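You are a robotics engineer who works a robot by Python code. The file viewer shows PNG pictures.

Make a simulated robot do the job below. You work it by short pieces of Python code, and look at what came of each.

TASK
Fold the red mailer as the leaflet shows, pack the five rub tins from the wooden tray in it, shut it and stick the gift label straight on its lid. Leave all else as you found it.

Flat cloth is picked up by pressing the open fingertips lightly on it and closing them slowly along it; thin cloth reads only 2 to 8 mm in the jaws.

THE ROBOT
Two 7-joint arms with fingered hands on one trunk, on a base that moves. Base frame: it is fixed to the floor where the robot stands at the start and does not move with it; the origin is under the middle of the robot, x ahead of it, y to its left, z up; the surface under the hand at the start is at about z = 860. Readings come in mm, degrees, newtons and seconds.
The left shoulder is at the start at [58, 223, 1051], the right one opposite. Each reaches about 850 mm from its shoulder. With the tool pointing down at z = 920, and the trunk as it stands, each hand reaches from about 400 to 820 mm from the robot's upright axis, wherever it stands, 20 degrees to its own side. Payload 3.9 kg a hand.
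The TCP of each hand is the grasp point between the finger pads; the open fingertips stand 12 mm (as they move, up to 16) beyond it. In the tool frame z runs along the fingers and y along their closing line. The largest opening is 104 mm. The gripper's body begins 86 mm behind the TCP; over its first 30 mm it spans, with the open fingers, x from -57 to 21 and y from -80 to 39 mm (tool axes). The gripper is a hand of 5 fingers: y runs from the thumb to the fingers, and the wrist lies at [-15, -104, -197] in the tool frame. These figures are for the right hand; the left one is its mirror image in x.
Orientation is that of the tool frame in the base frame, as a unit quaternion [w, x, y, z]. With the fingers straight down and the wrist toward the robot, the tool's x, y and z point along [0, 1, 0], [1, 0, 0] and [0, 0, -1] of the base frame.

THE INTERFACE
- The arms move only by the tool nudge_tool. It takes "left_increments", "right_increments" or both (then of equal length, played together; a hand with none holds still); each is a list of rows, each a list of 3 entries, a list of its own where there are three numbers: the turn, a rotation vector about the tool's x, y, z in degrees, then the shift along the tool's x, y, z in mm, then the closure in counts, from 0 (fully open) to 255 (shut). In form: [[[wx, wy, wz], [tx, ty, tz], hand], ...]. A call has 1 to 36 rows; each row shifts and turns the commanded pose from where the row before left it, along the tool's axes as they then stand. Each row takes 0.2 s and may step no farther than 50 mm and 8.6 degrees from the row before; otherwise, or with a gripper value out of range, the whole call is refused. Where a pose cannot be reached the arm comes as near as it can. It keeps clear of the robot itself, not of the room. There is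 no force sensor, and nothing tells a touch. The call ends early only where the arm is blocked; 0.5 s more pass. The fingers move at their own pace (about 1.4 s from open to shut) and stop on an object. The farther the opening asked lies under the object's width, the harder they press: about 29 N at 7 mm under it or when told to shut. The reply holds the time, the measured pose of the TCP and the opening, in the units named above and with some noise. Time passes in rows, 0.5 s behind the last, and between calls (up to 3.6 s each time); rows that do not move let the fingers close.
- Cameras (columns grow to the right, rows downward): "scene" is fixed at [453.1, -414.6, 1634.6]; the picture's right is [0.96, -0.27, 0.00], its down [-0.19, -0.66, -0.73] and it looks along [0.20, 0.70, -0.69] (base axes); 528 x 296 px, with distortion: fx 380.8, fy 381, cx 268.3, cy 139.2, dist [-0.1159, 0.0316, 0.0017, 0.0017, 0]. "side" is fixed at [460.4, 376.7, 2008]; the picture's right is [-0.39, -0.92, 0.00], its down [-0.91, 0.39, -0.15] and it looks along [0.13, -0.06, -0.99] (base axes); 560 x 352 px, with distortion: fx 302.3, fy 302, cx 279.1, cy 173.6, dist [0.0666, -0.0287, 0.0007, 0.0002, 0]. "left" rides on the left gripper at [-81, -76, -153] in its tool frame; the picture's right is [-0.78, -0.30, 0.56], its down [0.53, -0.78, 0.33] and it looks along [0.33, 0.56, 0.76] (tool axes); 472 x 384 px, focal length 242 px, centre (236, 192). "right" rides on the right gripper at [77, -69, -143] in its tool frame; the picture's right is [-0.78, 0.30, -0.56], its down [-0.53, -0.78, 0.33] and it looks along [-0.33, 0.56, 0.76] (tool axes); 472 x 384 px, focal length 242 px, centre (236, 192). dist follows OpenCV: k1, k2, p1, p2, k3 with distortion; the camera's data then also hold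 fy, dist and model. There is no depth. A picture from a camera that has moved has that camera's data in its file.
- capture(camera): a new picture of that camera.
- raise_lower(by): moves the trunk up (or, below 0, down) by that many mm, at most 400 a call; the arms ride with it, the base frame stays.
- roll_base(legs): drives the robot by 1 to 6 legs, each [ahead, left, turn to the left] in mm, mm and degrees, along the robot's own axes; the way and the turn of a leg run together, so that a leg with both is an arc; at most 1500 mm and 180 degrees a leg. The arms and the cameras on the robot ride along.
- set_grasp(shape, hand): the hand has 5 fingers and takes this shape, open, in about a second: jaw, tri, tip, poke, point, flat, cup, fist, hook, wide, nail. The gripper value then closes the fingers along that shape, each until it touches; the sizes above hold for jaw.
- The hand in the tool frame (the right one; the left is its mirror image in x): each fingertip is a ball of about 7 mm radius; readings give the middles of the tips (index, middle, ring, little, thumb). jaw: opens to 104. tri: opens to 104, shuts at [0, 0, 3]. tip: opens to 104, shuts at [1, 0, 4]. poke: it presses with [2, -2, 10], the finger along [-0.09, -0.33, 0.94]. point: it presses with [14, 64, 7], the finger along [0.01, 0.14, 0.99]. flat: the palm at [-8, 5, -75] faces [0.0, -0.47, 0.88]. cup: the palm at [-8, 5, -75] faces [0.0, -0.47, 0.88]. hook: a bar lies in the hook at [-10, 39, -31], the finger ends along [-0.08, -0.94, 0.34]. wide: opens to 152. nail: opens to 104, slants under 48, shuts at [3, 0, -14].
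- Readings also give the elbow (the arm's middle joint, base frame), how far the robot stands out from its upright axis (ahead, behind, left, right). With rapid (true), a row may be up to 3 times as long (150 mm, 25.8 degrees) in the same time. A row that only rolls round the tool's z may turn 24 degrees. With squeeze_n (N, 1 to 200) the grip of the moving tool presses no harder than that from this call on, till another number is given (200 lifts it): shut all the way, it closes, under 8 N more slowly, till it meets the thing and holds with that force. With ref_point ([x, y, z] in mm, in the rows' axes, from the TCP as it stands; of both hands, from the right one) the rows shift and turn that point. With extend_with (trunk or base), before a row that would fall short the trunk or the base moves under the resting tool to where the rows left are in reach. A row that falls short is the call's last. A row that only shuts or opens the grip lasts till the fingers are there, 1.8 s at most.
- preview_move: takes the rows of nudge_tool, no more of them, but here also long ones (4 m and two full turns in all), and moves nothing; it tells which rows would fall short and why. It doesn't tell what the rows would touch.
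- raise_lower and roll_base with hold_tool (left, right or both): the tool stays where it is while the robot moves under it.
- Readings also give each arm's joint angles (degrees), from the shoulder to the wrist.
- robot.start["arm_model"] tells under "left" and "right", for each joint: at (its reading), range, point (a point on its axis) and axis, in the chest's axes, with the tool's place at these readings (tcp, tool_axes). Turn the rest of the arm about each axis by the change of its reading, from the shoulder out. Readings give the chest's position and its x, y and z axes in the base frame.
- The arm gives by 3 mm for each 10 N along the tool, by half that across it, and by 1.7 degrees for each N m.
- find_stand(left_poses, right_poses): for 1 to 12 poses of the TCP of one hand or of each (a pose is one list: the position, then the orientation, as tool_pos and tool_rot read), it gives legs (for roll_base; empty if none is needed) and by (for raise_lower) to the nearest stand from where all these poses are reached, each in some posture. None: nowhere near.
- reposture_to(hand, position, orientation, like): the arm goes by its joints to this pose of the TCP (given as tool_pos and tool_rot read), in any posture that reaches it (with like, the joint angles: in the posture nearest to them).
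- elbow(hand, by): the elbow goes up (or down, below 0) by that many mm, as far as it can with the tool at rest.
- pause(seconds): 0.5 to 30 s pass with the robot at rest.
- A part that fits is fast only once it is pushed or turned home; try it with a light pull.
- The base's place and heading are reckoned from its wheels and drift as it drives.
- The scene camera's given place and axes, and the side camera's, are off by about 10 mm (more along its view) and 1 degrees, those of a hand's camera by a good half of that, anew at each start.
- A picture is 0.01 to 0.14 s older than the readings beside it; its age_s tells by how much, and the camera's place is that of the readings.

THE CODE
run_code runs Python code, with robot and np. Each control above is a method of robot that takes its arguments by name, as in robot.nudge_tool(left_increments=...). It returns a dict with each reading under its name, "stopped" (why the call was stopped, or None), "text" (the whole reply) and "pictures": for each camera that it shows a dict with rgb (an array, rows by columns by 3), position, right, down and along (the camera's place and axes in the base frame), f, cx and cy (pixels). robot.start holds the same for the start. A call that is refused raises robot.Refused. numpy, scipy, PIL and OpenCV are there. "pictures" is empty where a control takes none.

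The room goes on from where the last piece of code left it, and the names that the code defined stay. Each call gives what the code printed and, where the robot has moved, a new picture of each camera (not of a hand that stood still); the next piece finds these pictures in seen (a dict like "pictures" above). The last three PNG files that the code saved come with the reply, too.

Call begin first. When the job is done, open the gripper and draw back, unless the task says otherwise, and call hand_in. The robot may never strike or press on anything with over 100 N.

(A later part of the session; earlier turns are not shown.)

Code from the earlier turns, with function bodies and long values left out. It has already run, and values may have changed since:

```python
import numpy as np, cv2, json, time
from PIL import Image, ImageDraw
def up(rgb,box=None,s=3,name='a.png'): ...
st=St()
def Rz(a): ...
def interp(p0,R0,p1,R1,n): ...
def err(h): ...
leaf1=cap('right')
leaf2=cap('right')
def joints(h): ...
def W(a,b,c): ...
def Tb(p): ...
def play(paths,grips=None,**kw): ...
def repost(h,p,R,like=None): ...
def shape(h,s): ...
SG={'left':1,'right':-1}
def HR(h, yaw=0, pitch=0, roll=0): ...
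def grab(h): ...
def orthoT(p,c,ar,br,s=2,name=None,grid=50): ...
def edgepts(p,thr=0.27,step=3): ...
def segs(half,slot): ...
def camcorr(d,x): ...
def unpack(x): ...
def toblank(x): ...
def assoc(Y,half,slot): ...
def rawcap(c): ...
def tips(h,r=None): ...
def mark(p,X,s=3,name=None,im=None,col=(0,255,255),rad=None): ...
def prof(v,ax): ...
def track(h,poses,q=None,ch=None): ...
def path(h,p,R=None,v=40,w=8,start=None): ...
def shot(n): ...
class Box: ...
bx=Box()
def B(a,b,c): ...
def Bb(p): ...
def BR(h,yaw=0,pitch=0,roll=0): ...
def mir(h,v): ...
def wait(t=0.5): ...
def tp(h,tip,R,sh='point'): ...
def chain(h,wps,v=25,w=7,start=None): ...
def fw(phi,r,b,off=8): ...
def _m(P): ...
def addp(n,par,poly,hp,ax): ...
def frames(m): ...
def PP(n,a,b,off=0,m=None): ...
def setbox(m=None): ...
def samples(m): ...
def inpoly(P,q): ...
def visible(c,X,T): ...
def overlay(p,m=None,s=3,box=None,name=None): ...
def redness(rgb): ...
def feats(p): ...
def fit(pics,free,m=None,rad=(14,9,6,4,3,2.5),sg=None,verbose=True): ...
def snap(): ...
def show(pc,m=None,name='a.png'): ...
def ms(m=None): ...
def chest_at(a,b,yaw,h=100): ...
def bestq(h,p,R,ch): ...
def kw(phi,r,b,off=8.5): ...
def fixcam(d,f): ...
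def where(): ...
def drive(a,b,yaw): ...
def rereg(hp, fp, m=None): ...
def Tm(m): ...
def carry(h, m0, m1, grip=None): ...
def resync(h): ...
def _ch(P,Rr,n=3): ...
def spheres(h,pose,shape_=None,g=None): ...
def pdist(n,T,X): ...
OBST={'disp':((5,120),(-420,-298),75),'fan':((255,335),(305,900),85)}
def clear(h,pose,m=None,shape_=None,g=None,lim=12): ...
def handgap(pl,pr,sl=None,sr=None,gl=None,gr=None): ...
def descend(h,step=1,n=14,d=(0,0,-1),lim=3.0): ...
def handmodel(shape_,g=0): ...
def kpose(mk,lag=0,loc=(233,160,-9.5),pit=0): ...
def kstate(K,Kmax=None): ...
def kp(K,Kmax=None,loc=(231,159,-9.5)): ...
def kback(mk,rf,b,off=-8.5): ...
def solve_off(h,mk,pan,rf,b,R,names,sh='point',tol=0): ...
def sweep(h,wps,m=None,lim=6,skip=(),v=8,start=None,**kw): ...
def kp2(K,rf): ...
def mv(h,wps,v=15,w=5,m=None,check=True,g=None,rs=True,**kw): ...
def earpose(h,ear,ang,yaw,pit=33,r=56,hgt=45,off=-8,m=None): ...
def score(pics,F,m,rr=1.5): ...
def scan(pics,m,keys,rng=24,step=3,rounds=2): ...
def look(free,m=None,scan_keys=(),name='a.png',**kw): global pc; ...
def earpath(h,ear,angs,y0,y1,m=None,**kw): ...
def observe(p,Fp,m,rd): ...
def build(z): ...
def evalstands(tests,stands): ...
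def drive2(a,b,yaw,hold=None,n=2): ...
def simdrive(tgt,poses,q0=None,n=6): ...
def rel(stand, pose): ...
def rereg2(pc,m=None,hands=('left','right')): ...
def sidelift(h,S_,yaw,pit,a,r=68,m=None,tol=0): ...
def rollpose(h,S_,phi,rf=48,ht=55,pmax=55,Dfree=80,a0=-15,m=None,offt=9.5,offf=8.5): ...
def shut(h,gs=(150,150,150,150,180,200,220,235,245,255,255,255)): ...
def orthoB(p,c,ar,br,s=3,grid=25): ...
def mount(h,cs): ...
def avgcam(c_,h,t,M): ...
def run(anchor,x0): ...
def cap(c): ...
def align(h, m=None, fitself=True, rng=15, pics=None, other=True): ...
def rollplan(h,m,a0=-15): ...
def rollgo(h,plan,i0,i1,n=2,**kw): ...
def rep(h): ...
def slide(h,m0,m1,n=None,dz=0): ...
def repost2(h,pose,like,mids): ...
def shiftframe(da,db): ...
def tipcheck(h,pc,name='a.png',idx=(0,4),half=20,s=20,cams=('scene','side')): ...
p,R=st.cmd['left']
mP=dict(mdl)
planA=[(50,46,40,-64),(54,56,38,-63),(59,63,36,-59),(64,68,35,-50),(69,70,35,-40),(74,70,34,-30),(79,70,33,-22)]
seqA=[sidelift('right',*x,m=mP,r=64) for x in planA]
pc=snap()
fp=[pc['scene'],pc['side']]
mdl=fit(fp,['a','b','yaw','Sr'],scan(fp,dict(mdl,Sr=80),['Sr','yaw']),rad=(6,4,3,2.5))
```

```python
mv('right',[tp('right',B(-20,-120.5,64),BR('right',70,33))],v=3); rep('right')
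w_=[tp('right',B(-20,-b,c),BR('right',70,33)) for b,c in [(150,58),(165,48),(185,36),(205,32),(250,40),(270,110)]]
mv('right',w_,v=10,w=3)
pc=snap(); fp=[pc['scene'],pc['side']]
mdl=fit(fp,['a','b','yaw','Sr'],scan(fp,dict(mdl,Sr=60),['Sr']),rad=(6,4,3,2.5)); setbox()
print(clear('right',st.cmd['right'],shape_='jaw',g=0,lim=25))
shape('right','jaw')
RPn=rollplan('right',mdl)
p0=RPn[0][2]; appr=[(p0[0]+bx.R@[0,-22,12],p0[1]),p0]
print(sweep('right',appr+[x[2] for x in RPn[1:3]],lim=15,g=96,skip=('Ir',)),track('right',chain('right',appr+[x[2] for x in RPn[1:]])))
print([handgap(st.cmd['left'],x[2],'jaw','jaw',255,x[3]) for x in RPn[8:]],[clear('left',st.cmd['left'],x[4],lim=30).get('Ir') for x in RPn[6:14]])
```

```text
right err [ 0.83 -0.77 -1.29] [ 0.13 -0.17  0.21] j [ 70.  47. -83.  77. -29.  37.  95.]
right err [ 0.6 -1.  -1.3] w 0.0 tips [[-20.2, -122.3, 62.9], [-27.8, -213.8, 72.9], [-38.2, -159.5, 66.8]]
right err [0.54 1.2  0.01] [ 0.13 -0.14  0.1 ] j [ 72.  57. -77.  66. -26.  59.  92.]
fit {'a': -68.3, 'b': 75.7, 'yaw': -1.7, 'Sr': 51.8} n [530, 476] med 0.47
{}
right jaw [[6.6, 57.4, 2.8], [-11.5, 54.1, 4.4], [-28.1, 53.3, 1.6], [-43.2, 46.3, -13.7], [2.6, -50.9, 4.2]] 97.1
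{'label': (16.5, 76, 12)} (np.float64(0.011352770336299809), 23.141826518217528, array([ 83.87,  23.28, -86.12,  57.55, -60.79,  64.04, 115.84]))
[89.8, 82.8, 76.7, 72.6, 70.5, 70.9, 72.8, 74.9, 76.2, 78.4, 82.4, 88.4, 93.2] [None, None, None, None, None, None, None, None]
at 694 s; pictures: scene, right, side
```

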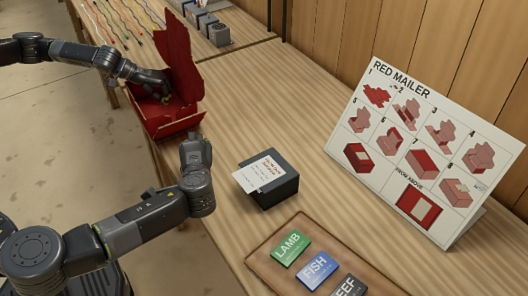

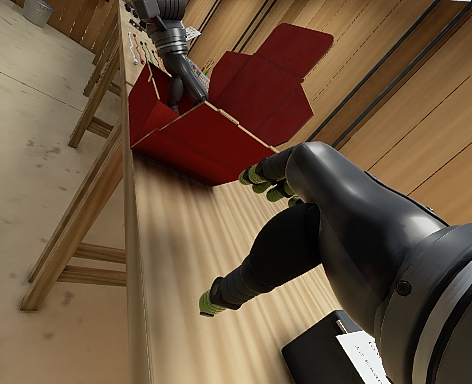

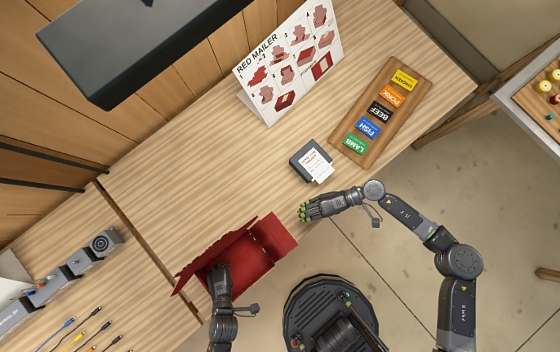

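```python
OB0={'disp':((3,114),(-420,-298),75),'fan':((255,335),(305,900),85),'label':((-32,10),(-405,-312),78)}
def setobst():
    for k,(ar,br,hh) in OB0.items(): OBST[k]=((ar[0]+st.fix[0],ar[1]+st.fix[0]),(br[0]+st.fix[1],br[1]+st.fix[1]),hh)
setobst(); print(st.fix)
def yawabout(h,po,dy,pt):
    Q=Rz(SG[h]*dy); return pt+Q@(po[0]-pt),Q@po[1]
RP2=[]
for i,(S_,phi,po,g,mk,pit,D) in enumerate(RPn):
    dy=np.interp(i,[0,2,5],[13,11,0]); RP2.append((S_,phi,yawabout('right',po,dy,po[0]+po[1]@[-3,40,3.5]),g,mk,pit,D))
p0=RP2[0][2]; appr=[(p0[0]+bx.R@[-3,-22,10],p0[1]),(p0[0]+bx.R@[0,-6,-3],p0[1])]
print(sweep('right',appr,lim=15,g=96),sweep('right',[x[2] for x in RP2[:7]],lim=15,g=96,skip=('Ir','Sr','Rr'),start=appr[-1]))
mv('right',appr,v=14,w=5,g=96); rep('right')
resync('right'); rollgo('right',RP2,0,9)
pc=snap(); fp=[pc['scene'],pc['side']]
mdl=fit(fp,['a','b','yaw','Sr','Ir'],scan(fp,dict(mdl,Sr=90,Rr=40,Ir=20),['Ir','Sr']),rad=(6,4,3,2.5)); show(pc); rep('left')
```

```text
[-10.49   3.87  -0.72]
{'Ir': (11.0, 19, 11)} {'Fer': (12.4, 9, 19)}
right err [-0.74 -0.25 -1.16] [-0.05  0.03  0.01] j [ 62.  46. -69.  60. -14.  64.  78.]
right err [-0.8 -0.  -1.2] w 64.9 tips [[-22.0, -209.9, 92.1], [-5.2, -212.0, 92.8], [-27.0, -261.1, 32.1]]
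right err [-1.   -0.8   1.53] w 65.7 g 96 j [ 71.  29. -73.  52. -19.  67.  83.]
[[  4.7  39.    4. ]
 [-10.7  39.9   4.2]
 [-27.7  40.   -0.4]
 [-41.6  38.9 -10.8]
 [ -0.5 -40.5   2.9]]
[[ -20.54  -70.88  120.04]
 [  -5.13  -70.18  120.54]
 [  11.87  -73.64  123.55]
 [  25.77  -82.29  129.43]
 [ -15.67 -123.43   60.35]]
fit {'a': -68.3, 'b': 75.8, 'yaw': -1.8, 'Sr': 92.7, 'Ir': 14.0} n [407, 379] med 0.27
left err [ 1.4 -0.9  6.6] w 0.0 tips [[24.0, 32.5, 6.4], [27.6, 49.3, 7.1], [22.5, 41.7, 11.0]]
at 701 s; pictures: scene, right, side, a.png
```

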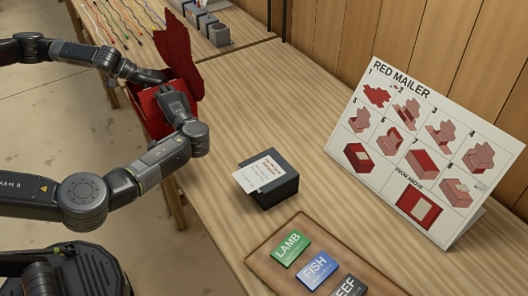

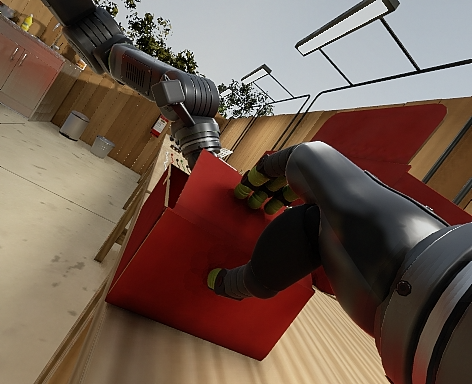

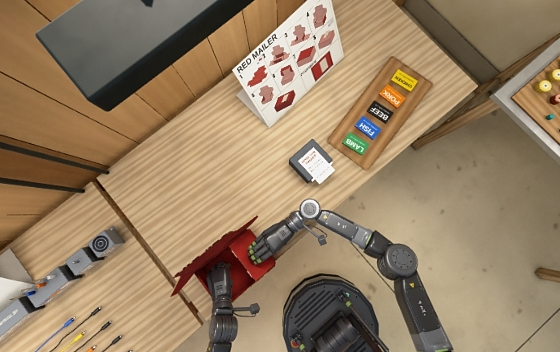

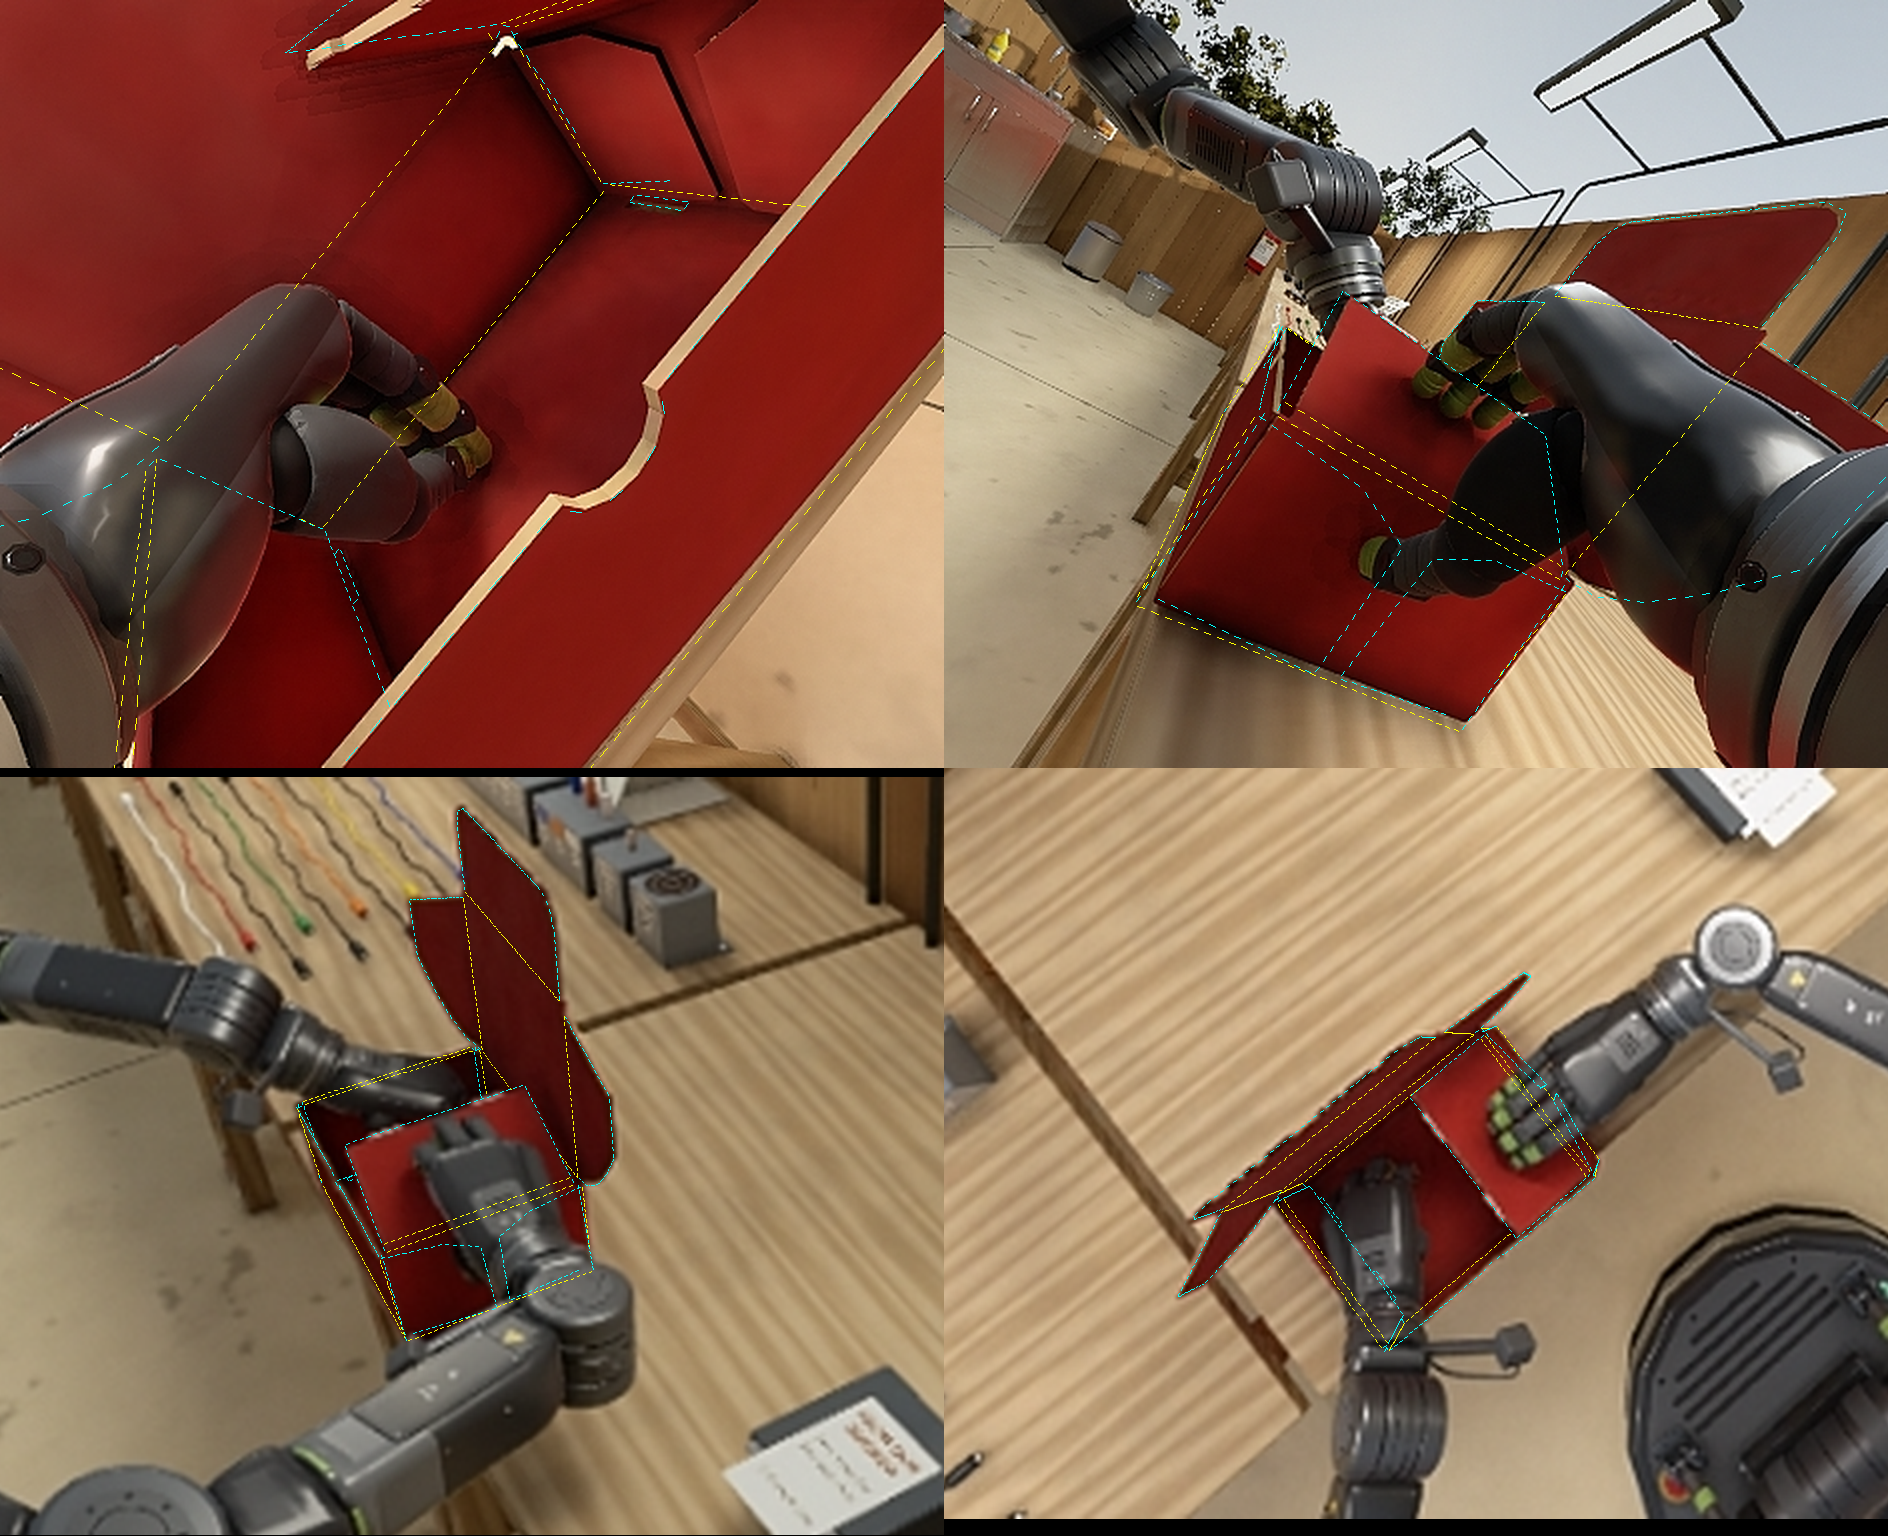

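```python
rollgo('right',RP2,9,13)
rollgo('right',RP2,13,18,n=3)
pc=snap(); fp=[pc['scene'],pc['side']]
mdl=fit(fp,['a','b','yaw','Sr','Ir'],scan(fp,dict(mdl,Sr=90,Rr=85,Ir=65),['Ir','Sr']),rad=(6,4,3,2.5)); show(pc); rep('left')
```

```text
right err [-0.3   0.49  1.69] w 58.7 g 113 j [ 84.  28. -88.  58. -36.  59. 101.]
[[  5.9  37.    4.2]
 [-11.8  35.9   4.1]
 [-27.6  37.4   0.5]
 [-41.8  35.1 -10.3]
 [  0.8 -37.9   2.4]]
[[ -21.24  -54.42   88.02]
 [  -3.54  -55.44   87.66]
 [  12.26  -55.52   91.55]
 [  26.47  -62.    100.48]
 [ -16.07 -123.57   59.19]]
right err [-0.15  0.04  0.57] w 34.2 g 170 j [  91.   23. -100.   59.  -46.   58.  112.]
[[  5.5  25.    3.7]
 [-10.5  25.2   3.2]
 [-27.   25.9   0.1]
 [-42.6  22.5 -11.8]
 [ -0.3 -20.4   2.3]]
[[ -20.63  -71.79   46.67]
 [  -4.63  -71.65   47.22]
 [  11.86  -71.27   50.4 ]
 [  27.44  -75.83   61.93]
 [ -14.85 -117.11   43.6 ]]
fit {'a': -68.2, 'b': 75.7, 'yaw': -1.8, 'Sr': 89.4, 'Ir': 43.6} n [397, 380] med 0.42
left err [ 1.4 -0.9  6.6] w 0.0 tips [[24.0, 32.5, 6.4], [27.6, 49.3, 7.1], [22.5, 41.7, 11.0]]
at 707 s; pictures: scene, right, side, a.png
```

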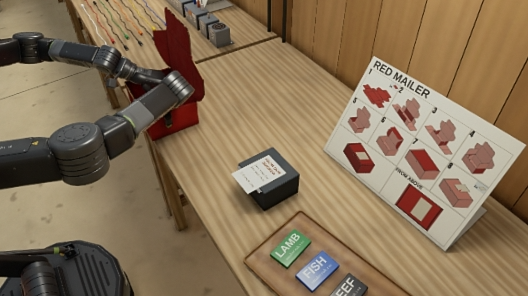

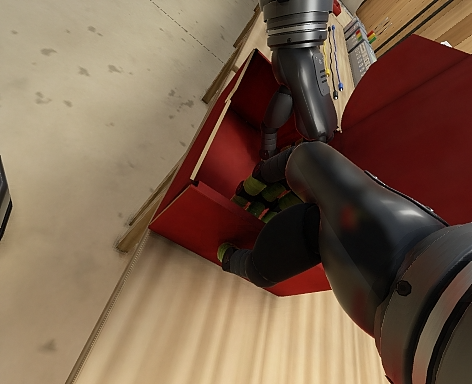

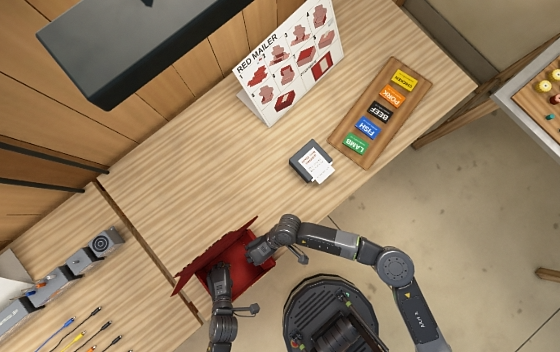

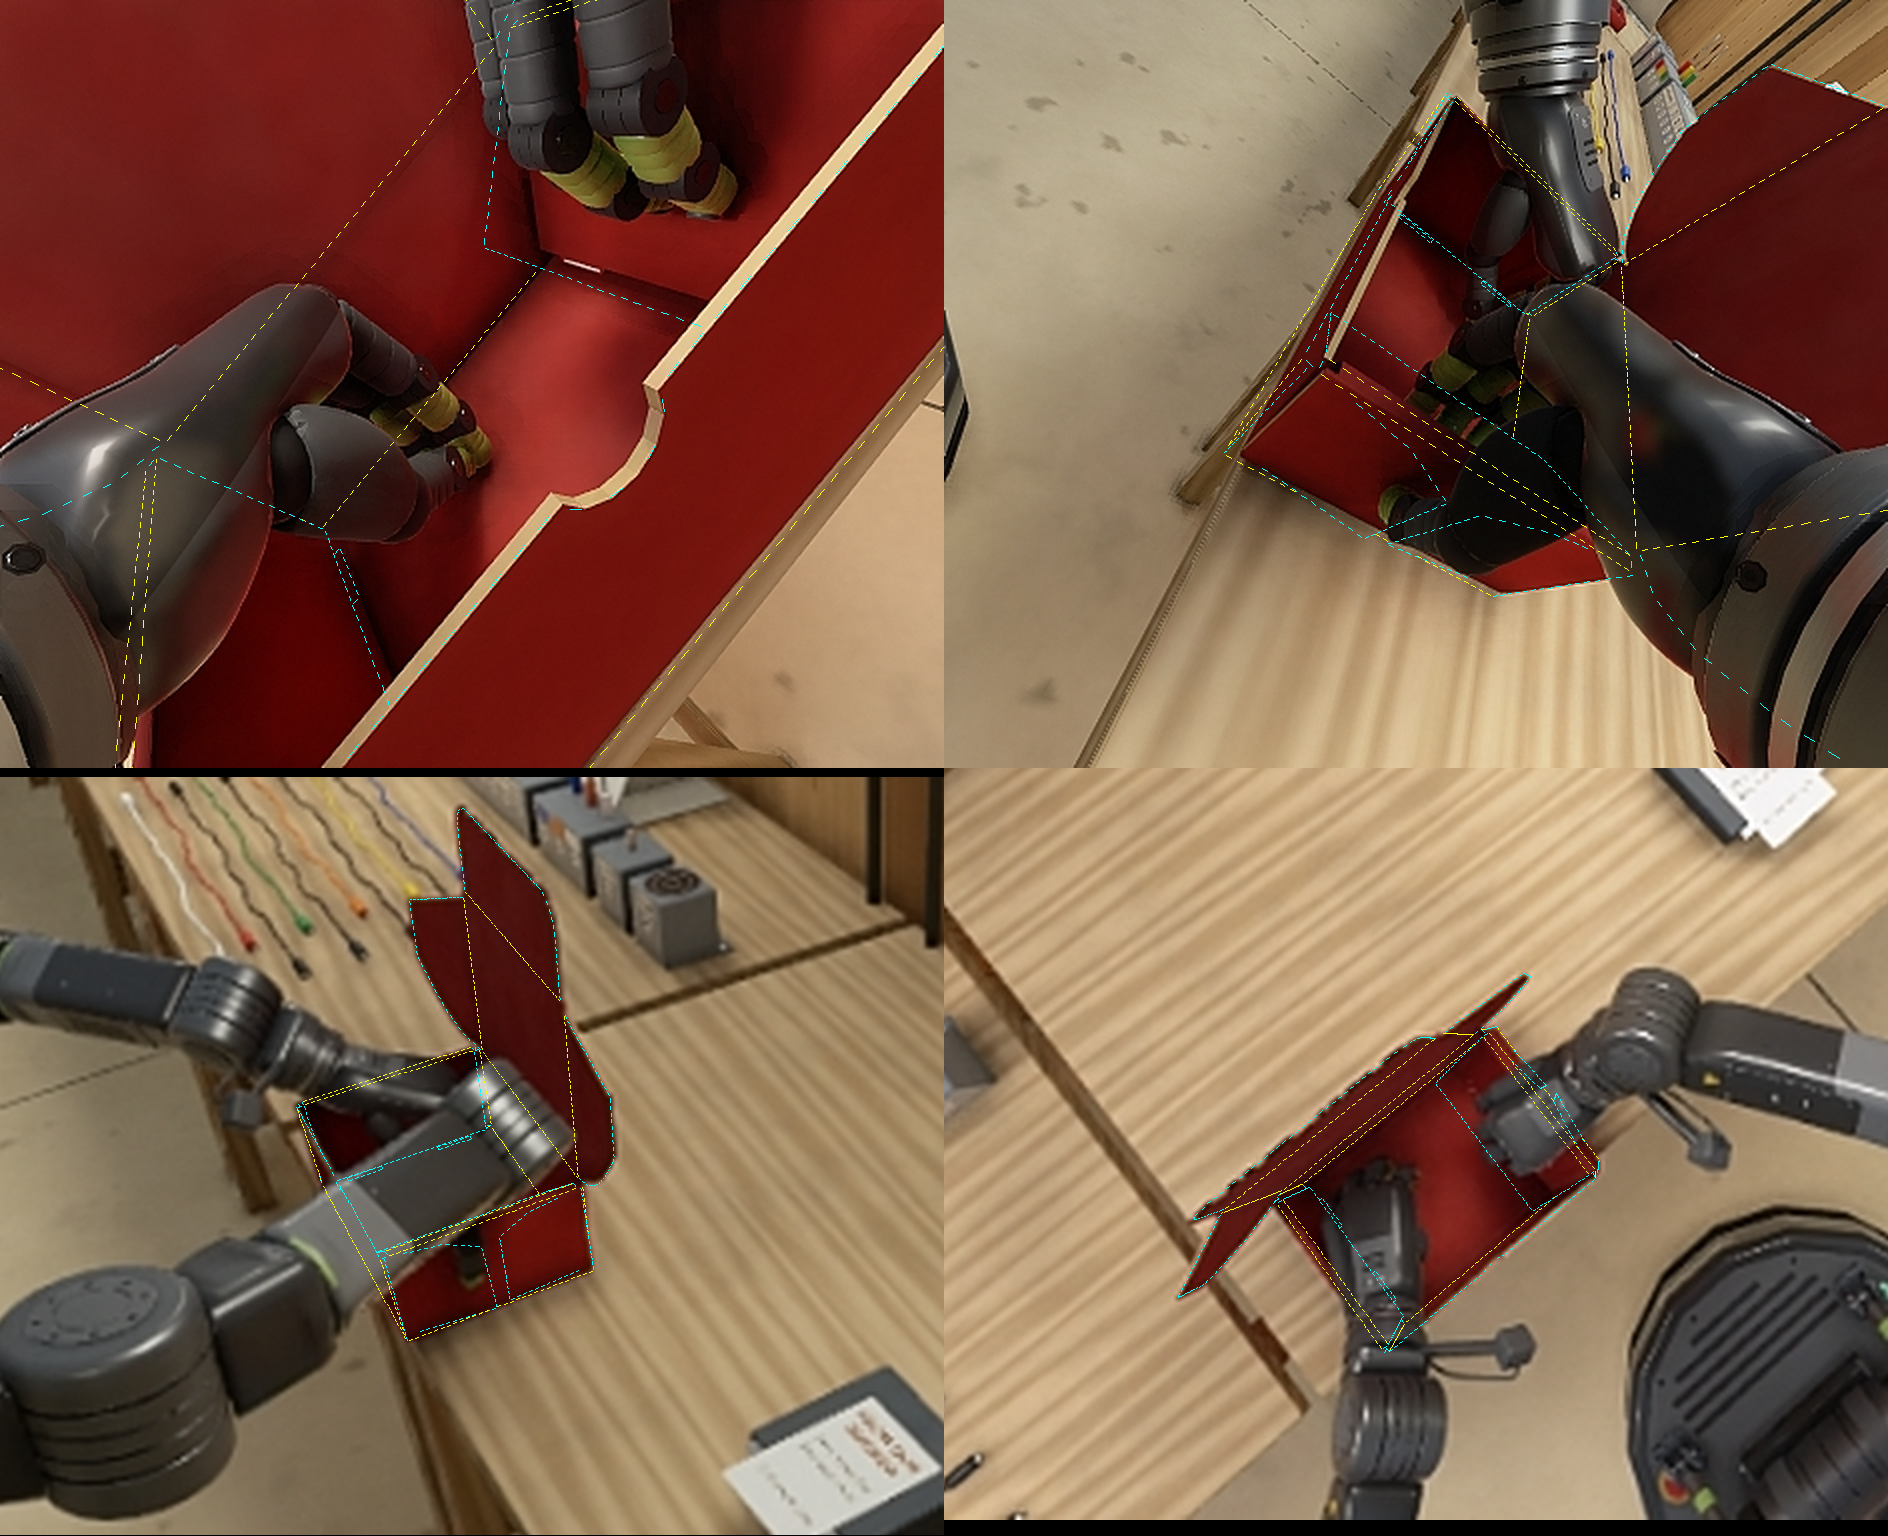

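```python
R_=BR('right',90,2)
play({'right':interp(*st.cmd['right'],B(-15,-96,28),R_,8)}); rep('right')
a0_=cap('left')
play({'right':interp(*st.cmd['right'],B(-15,-106,33),R_,6)+[(B(-15,-106,33),R_)]*3},{'right':[190,207,224,240,255,255,255,255,255]}); rep('right'); rep('left')
pc=snap()
im=Image.new('RGB',(1888,920)); im.paste(up(a0_['rgb'],(200,0,436,230),4),(0,0)); im.paste(up(pc['left']['rgb'],(200,0,436,230),4),(944,0)); im.save('a.png'); up(pc['right']['rgb'],(120,100,370,330),4,'b.png')
```

```text
right err [0.4 1.5 0.6] w 35.6 tips [[-20.2, -69.4, 25.9], [-3.7, -70.7, 27.0], [-14.5, -118.3, 24.8]]
right err [-0.9  2.7 -0.8] w 9.1 tips [[-28.7, -93.1, 29.2], [-5.1, -91.9, 29.2], [-17.8, -111.3, 31.0]]
left err [ 2.  -2.7  8.5] w 0.0 tips [[23.3, 31.1, 7.9], [28.2, 47.5, 9.0], [23.1, 39.9, 12.9]]
at 711 s; pictures: scene, right, side, a.png, b.png
```

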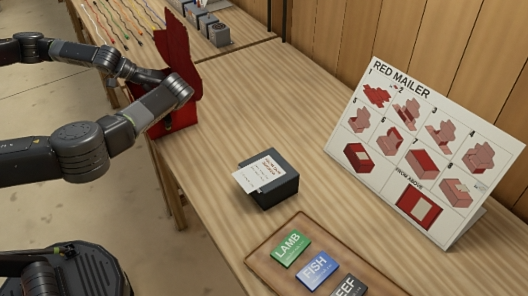

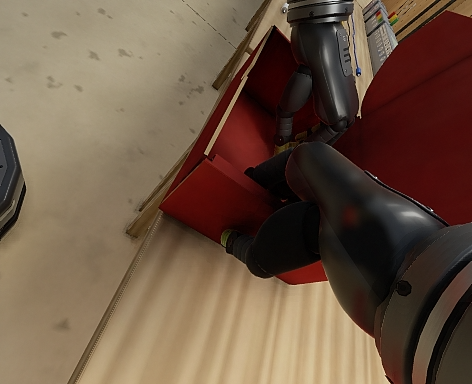

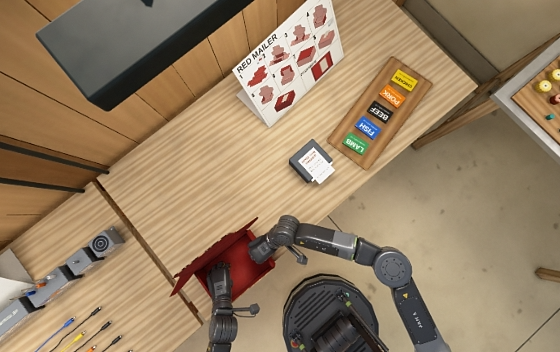

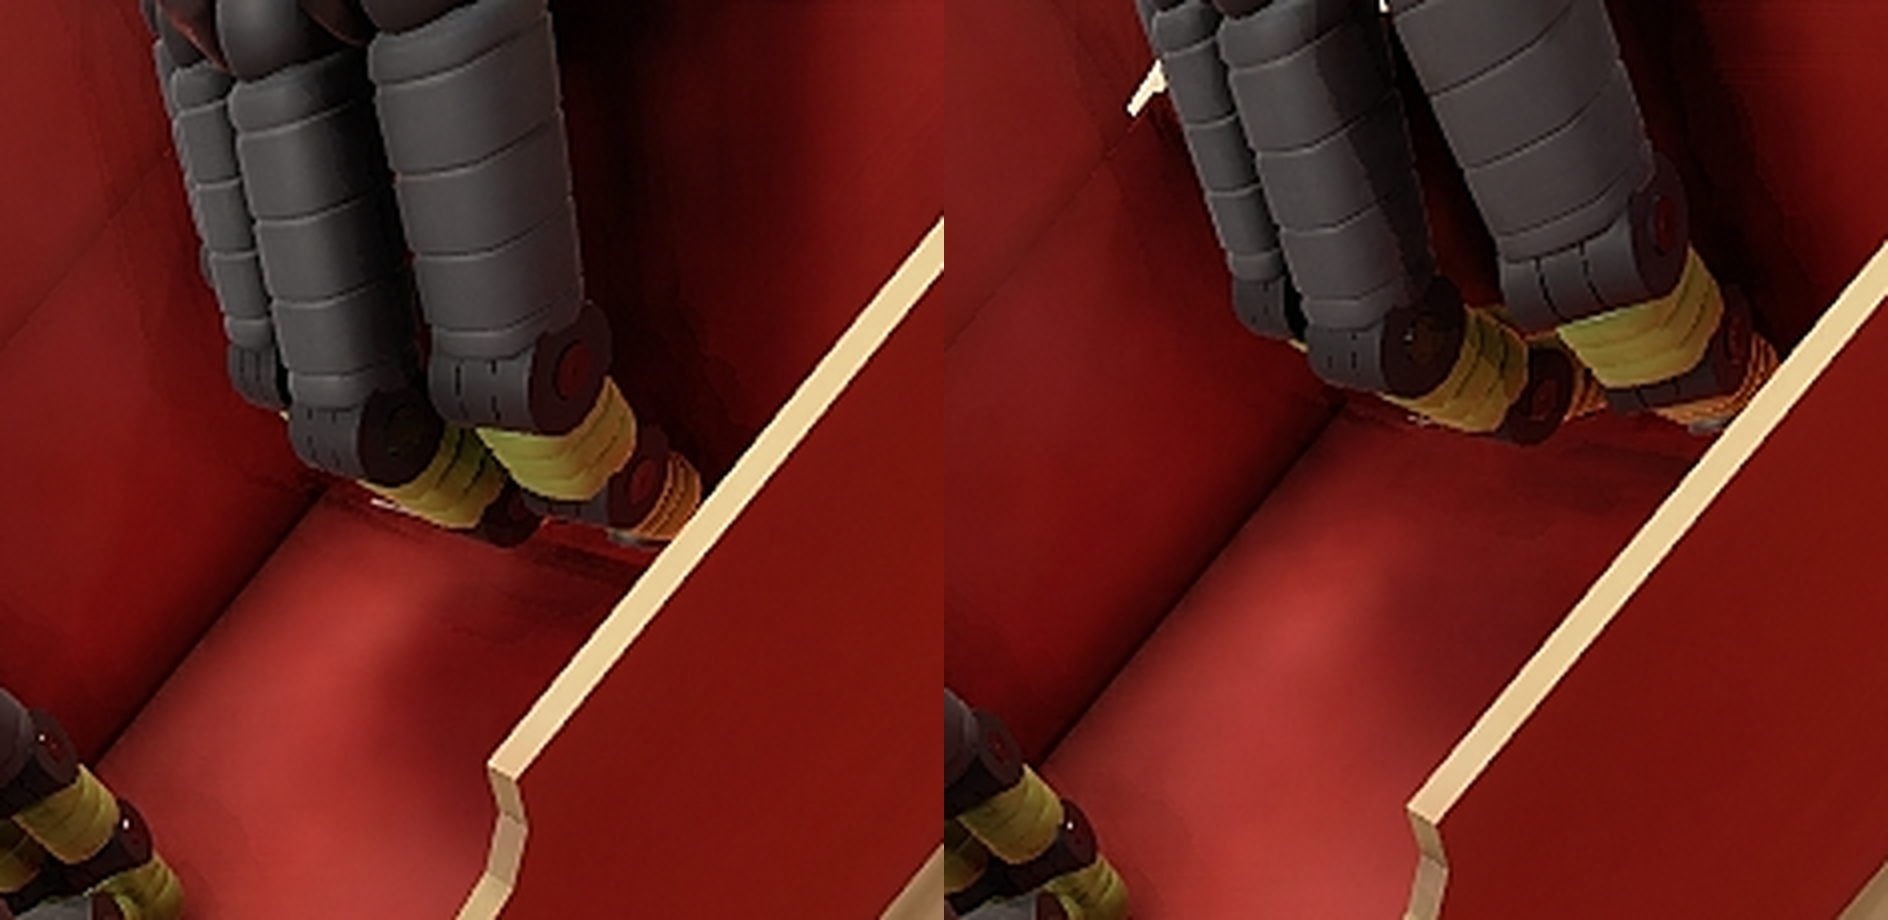

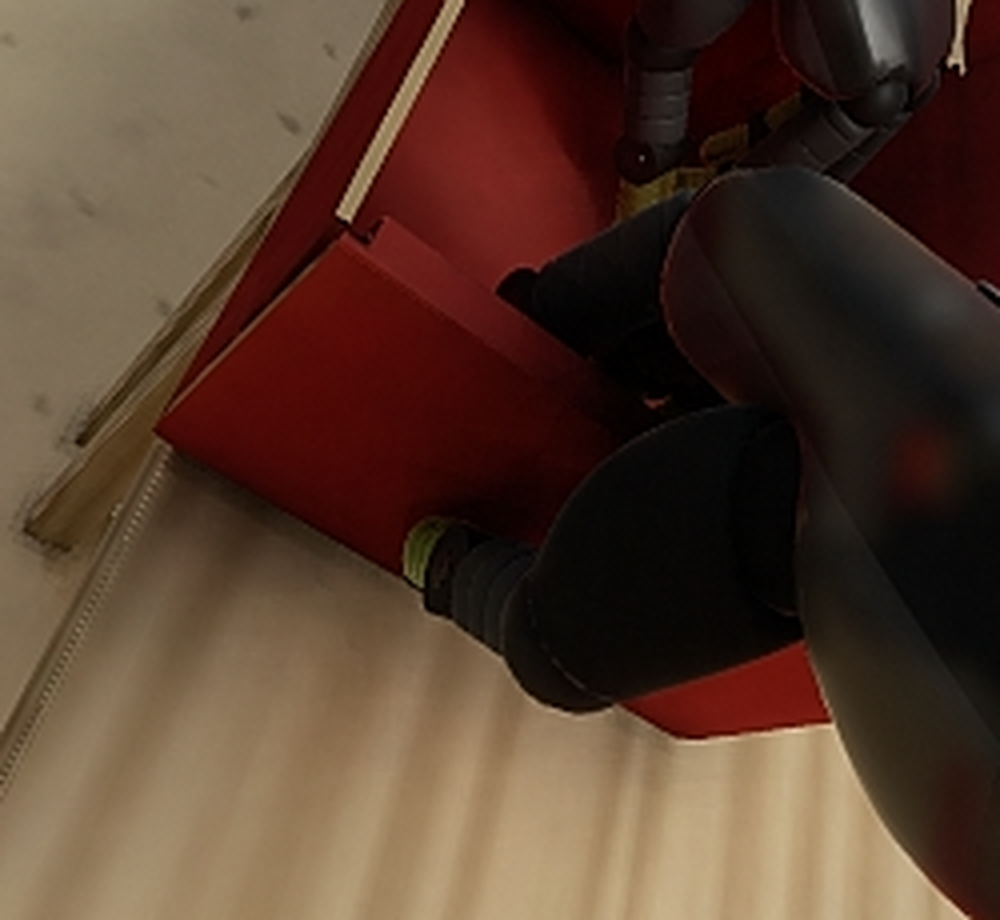

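```python
play({'right':interp(*st.cmd['right'],B(-15,-103,29),R_,3)+[(B(-15,-103,29),R_)]*2}); rep('right')
play({'right':interp(*st.cmd['right'],B(-15,-102,31),R_,2)+[(B(-15,-102,31),R_)]*5},{'right':[255,255,225,205,185,185,185]}); rep('right')
a0_=cap('left')
mv('right',[(B(-15,-102,115),R_)],v=12)
p,R=st.cmd['left']; mv('left',[(p+[0,0,14],R),(p+[0,0,90],R)],v=12)
mdl.update(Sr=90.5,Rr=90,Ir=90,Fer=90,Ker=90)
pc=snap(); fp=[pc['scene'],pc['side']]
mdl=fit(fp,['a','b','yaw','K','L'],mdl,rad=(9,6,4,3,2.5)); setbox(); show(pc)
im=Image.new('RGB',(1888,920)); im.paste(up(a0_['rgb'],(200,0,436,230),4),(0,0)); im.paste(up(pc['left']['rgb'],(236,60,472,290),4),(944,0)); im.save('b.png')
```

```text
right err [-0.5  0.4  0.9] w 9.2 tips [[-16.3, -92.4, 28.2], [-4.7, -91.2, 26.9], [-15.3, -110.1, 28.8]]
right err [-0.8 -0.   0.4] w 26.6 tips [[-21.5, -80.6, 28.5], [-3.8, -80.2, 28.4], [-16.0, -123.4, 27.9]]
right err [-0.4  -0.17  2.1 ] [ 0.09 -0.04  0.18] j [  99.   23. -100.   60.  -47.   64.  118.]
left err [-0.41  0.34  0.4 ] [-0.06  0.04  0.27] j [ 78.  34. -73.  91.  52. -55.  35.]
fit {'a': -68.0, 'b': 78.0, 'yaw': -2.0, 'K': 88.1, 'L': -1.4} n [317, 329] med 0.26
at 721 s; pictures: scene, right, left, side, a.png, b.png
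```

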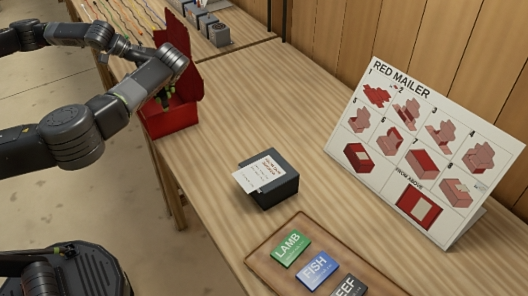

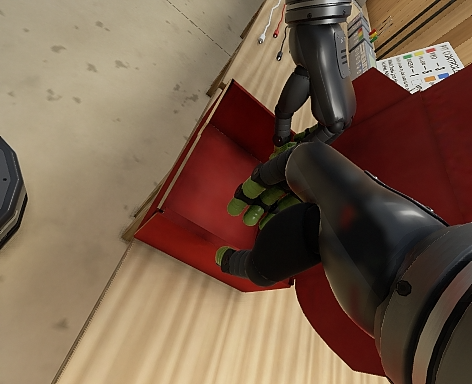

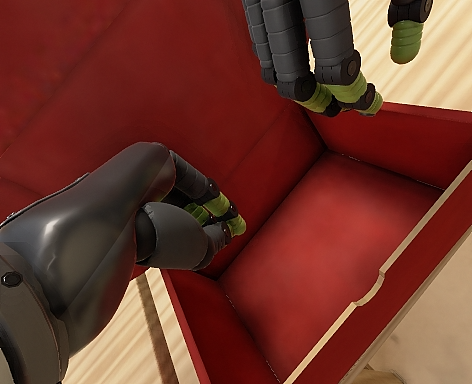

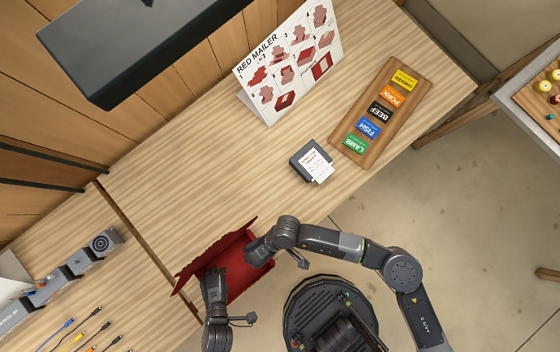

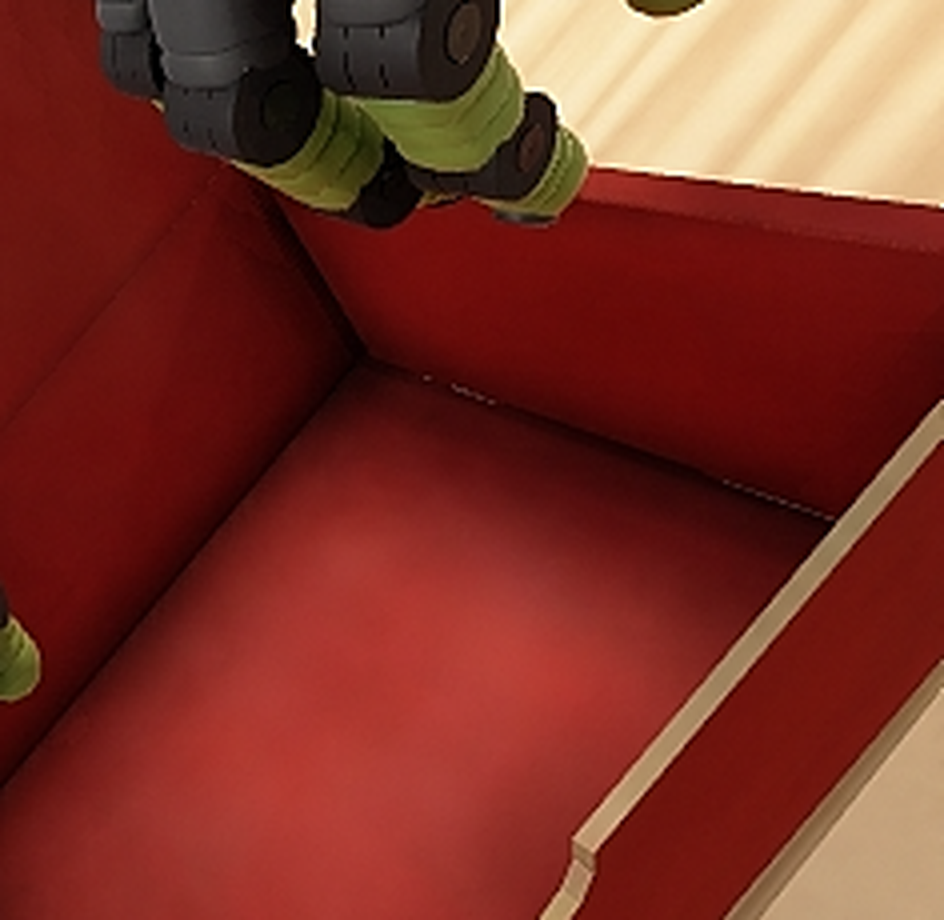

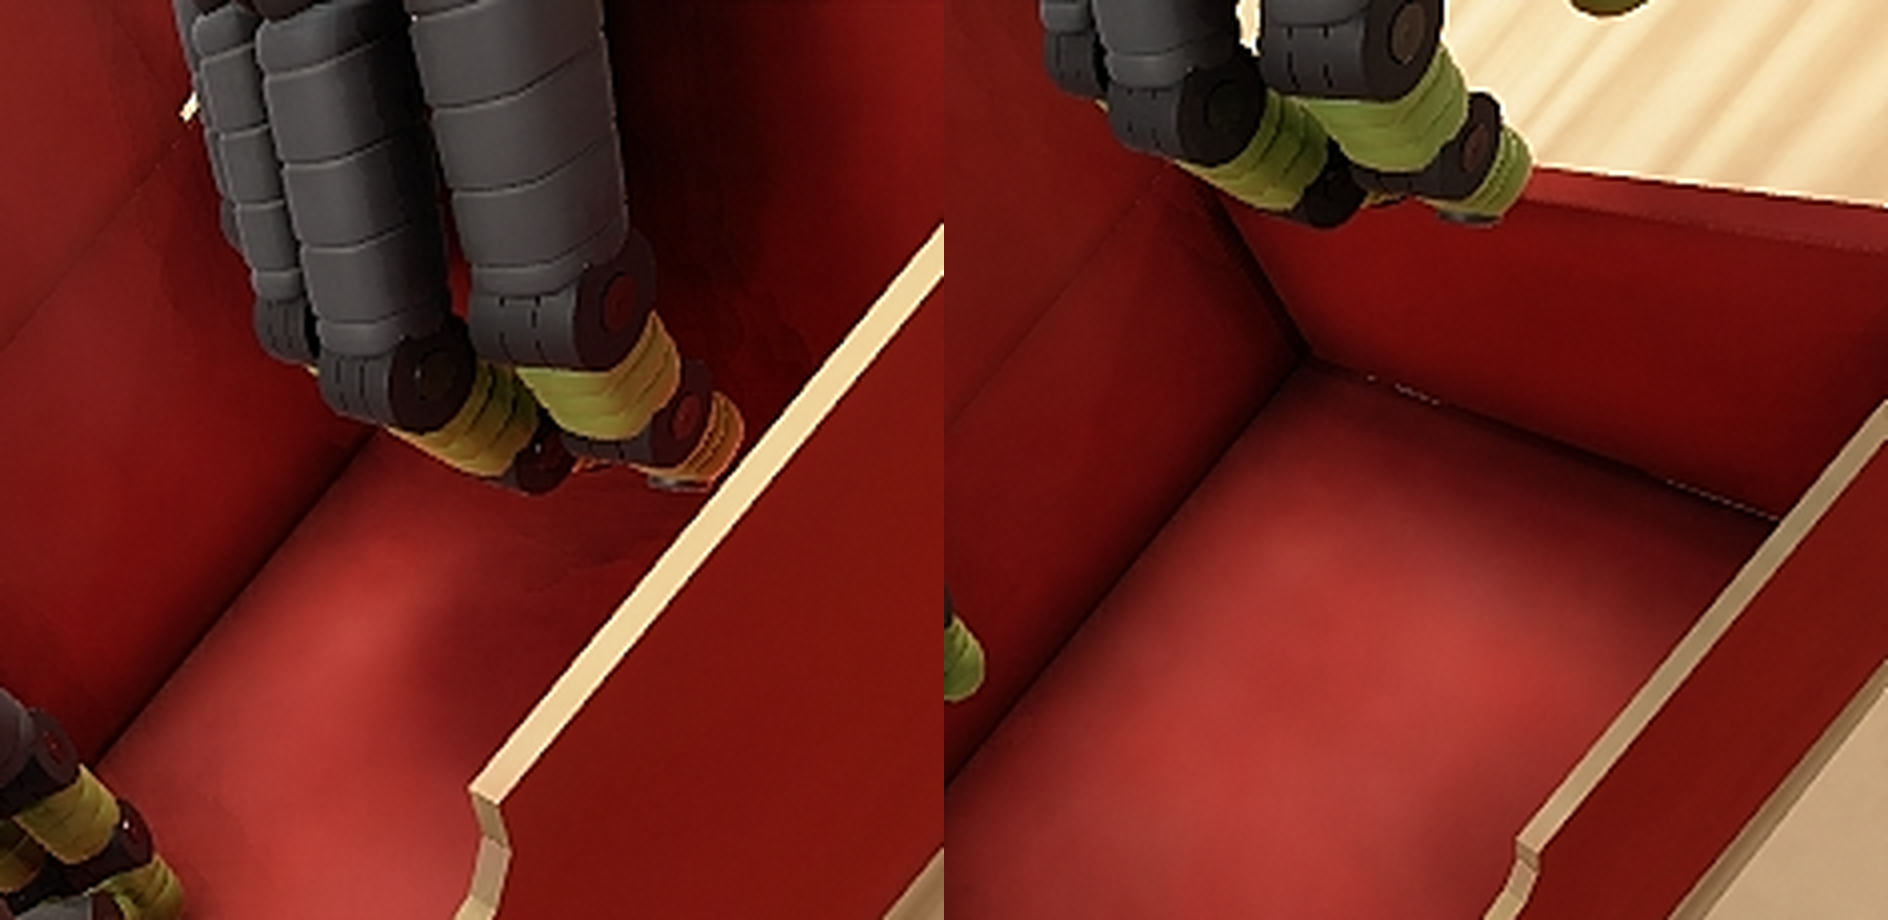

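```python
print(type(leaf1),[k for k in leaf1])
im=Image.new('RGB',(1888,768)); im.paste(up(leaf1['rgb'],None,2),(0,0)); im.paste(up(leaf2['rgb'],None,2),(944,0)); im.save('a.png')
orthoT(pc['side'],15,(-200,300),(-1000,-250),2,'b.png')
up(pc['scene']['rgb'],(310,50,528,260),6,'c.png')
```

```text
<class 'dict'> ['position', 'right', 'down', 'along', 'f', 'cx', 'cy', 'age_s', 'rgb']
at 721 s; pictures: a.png, b.png, c.png
```

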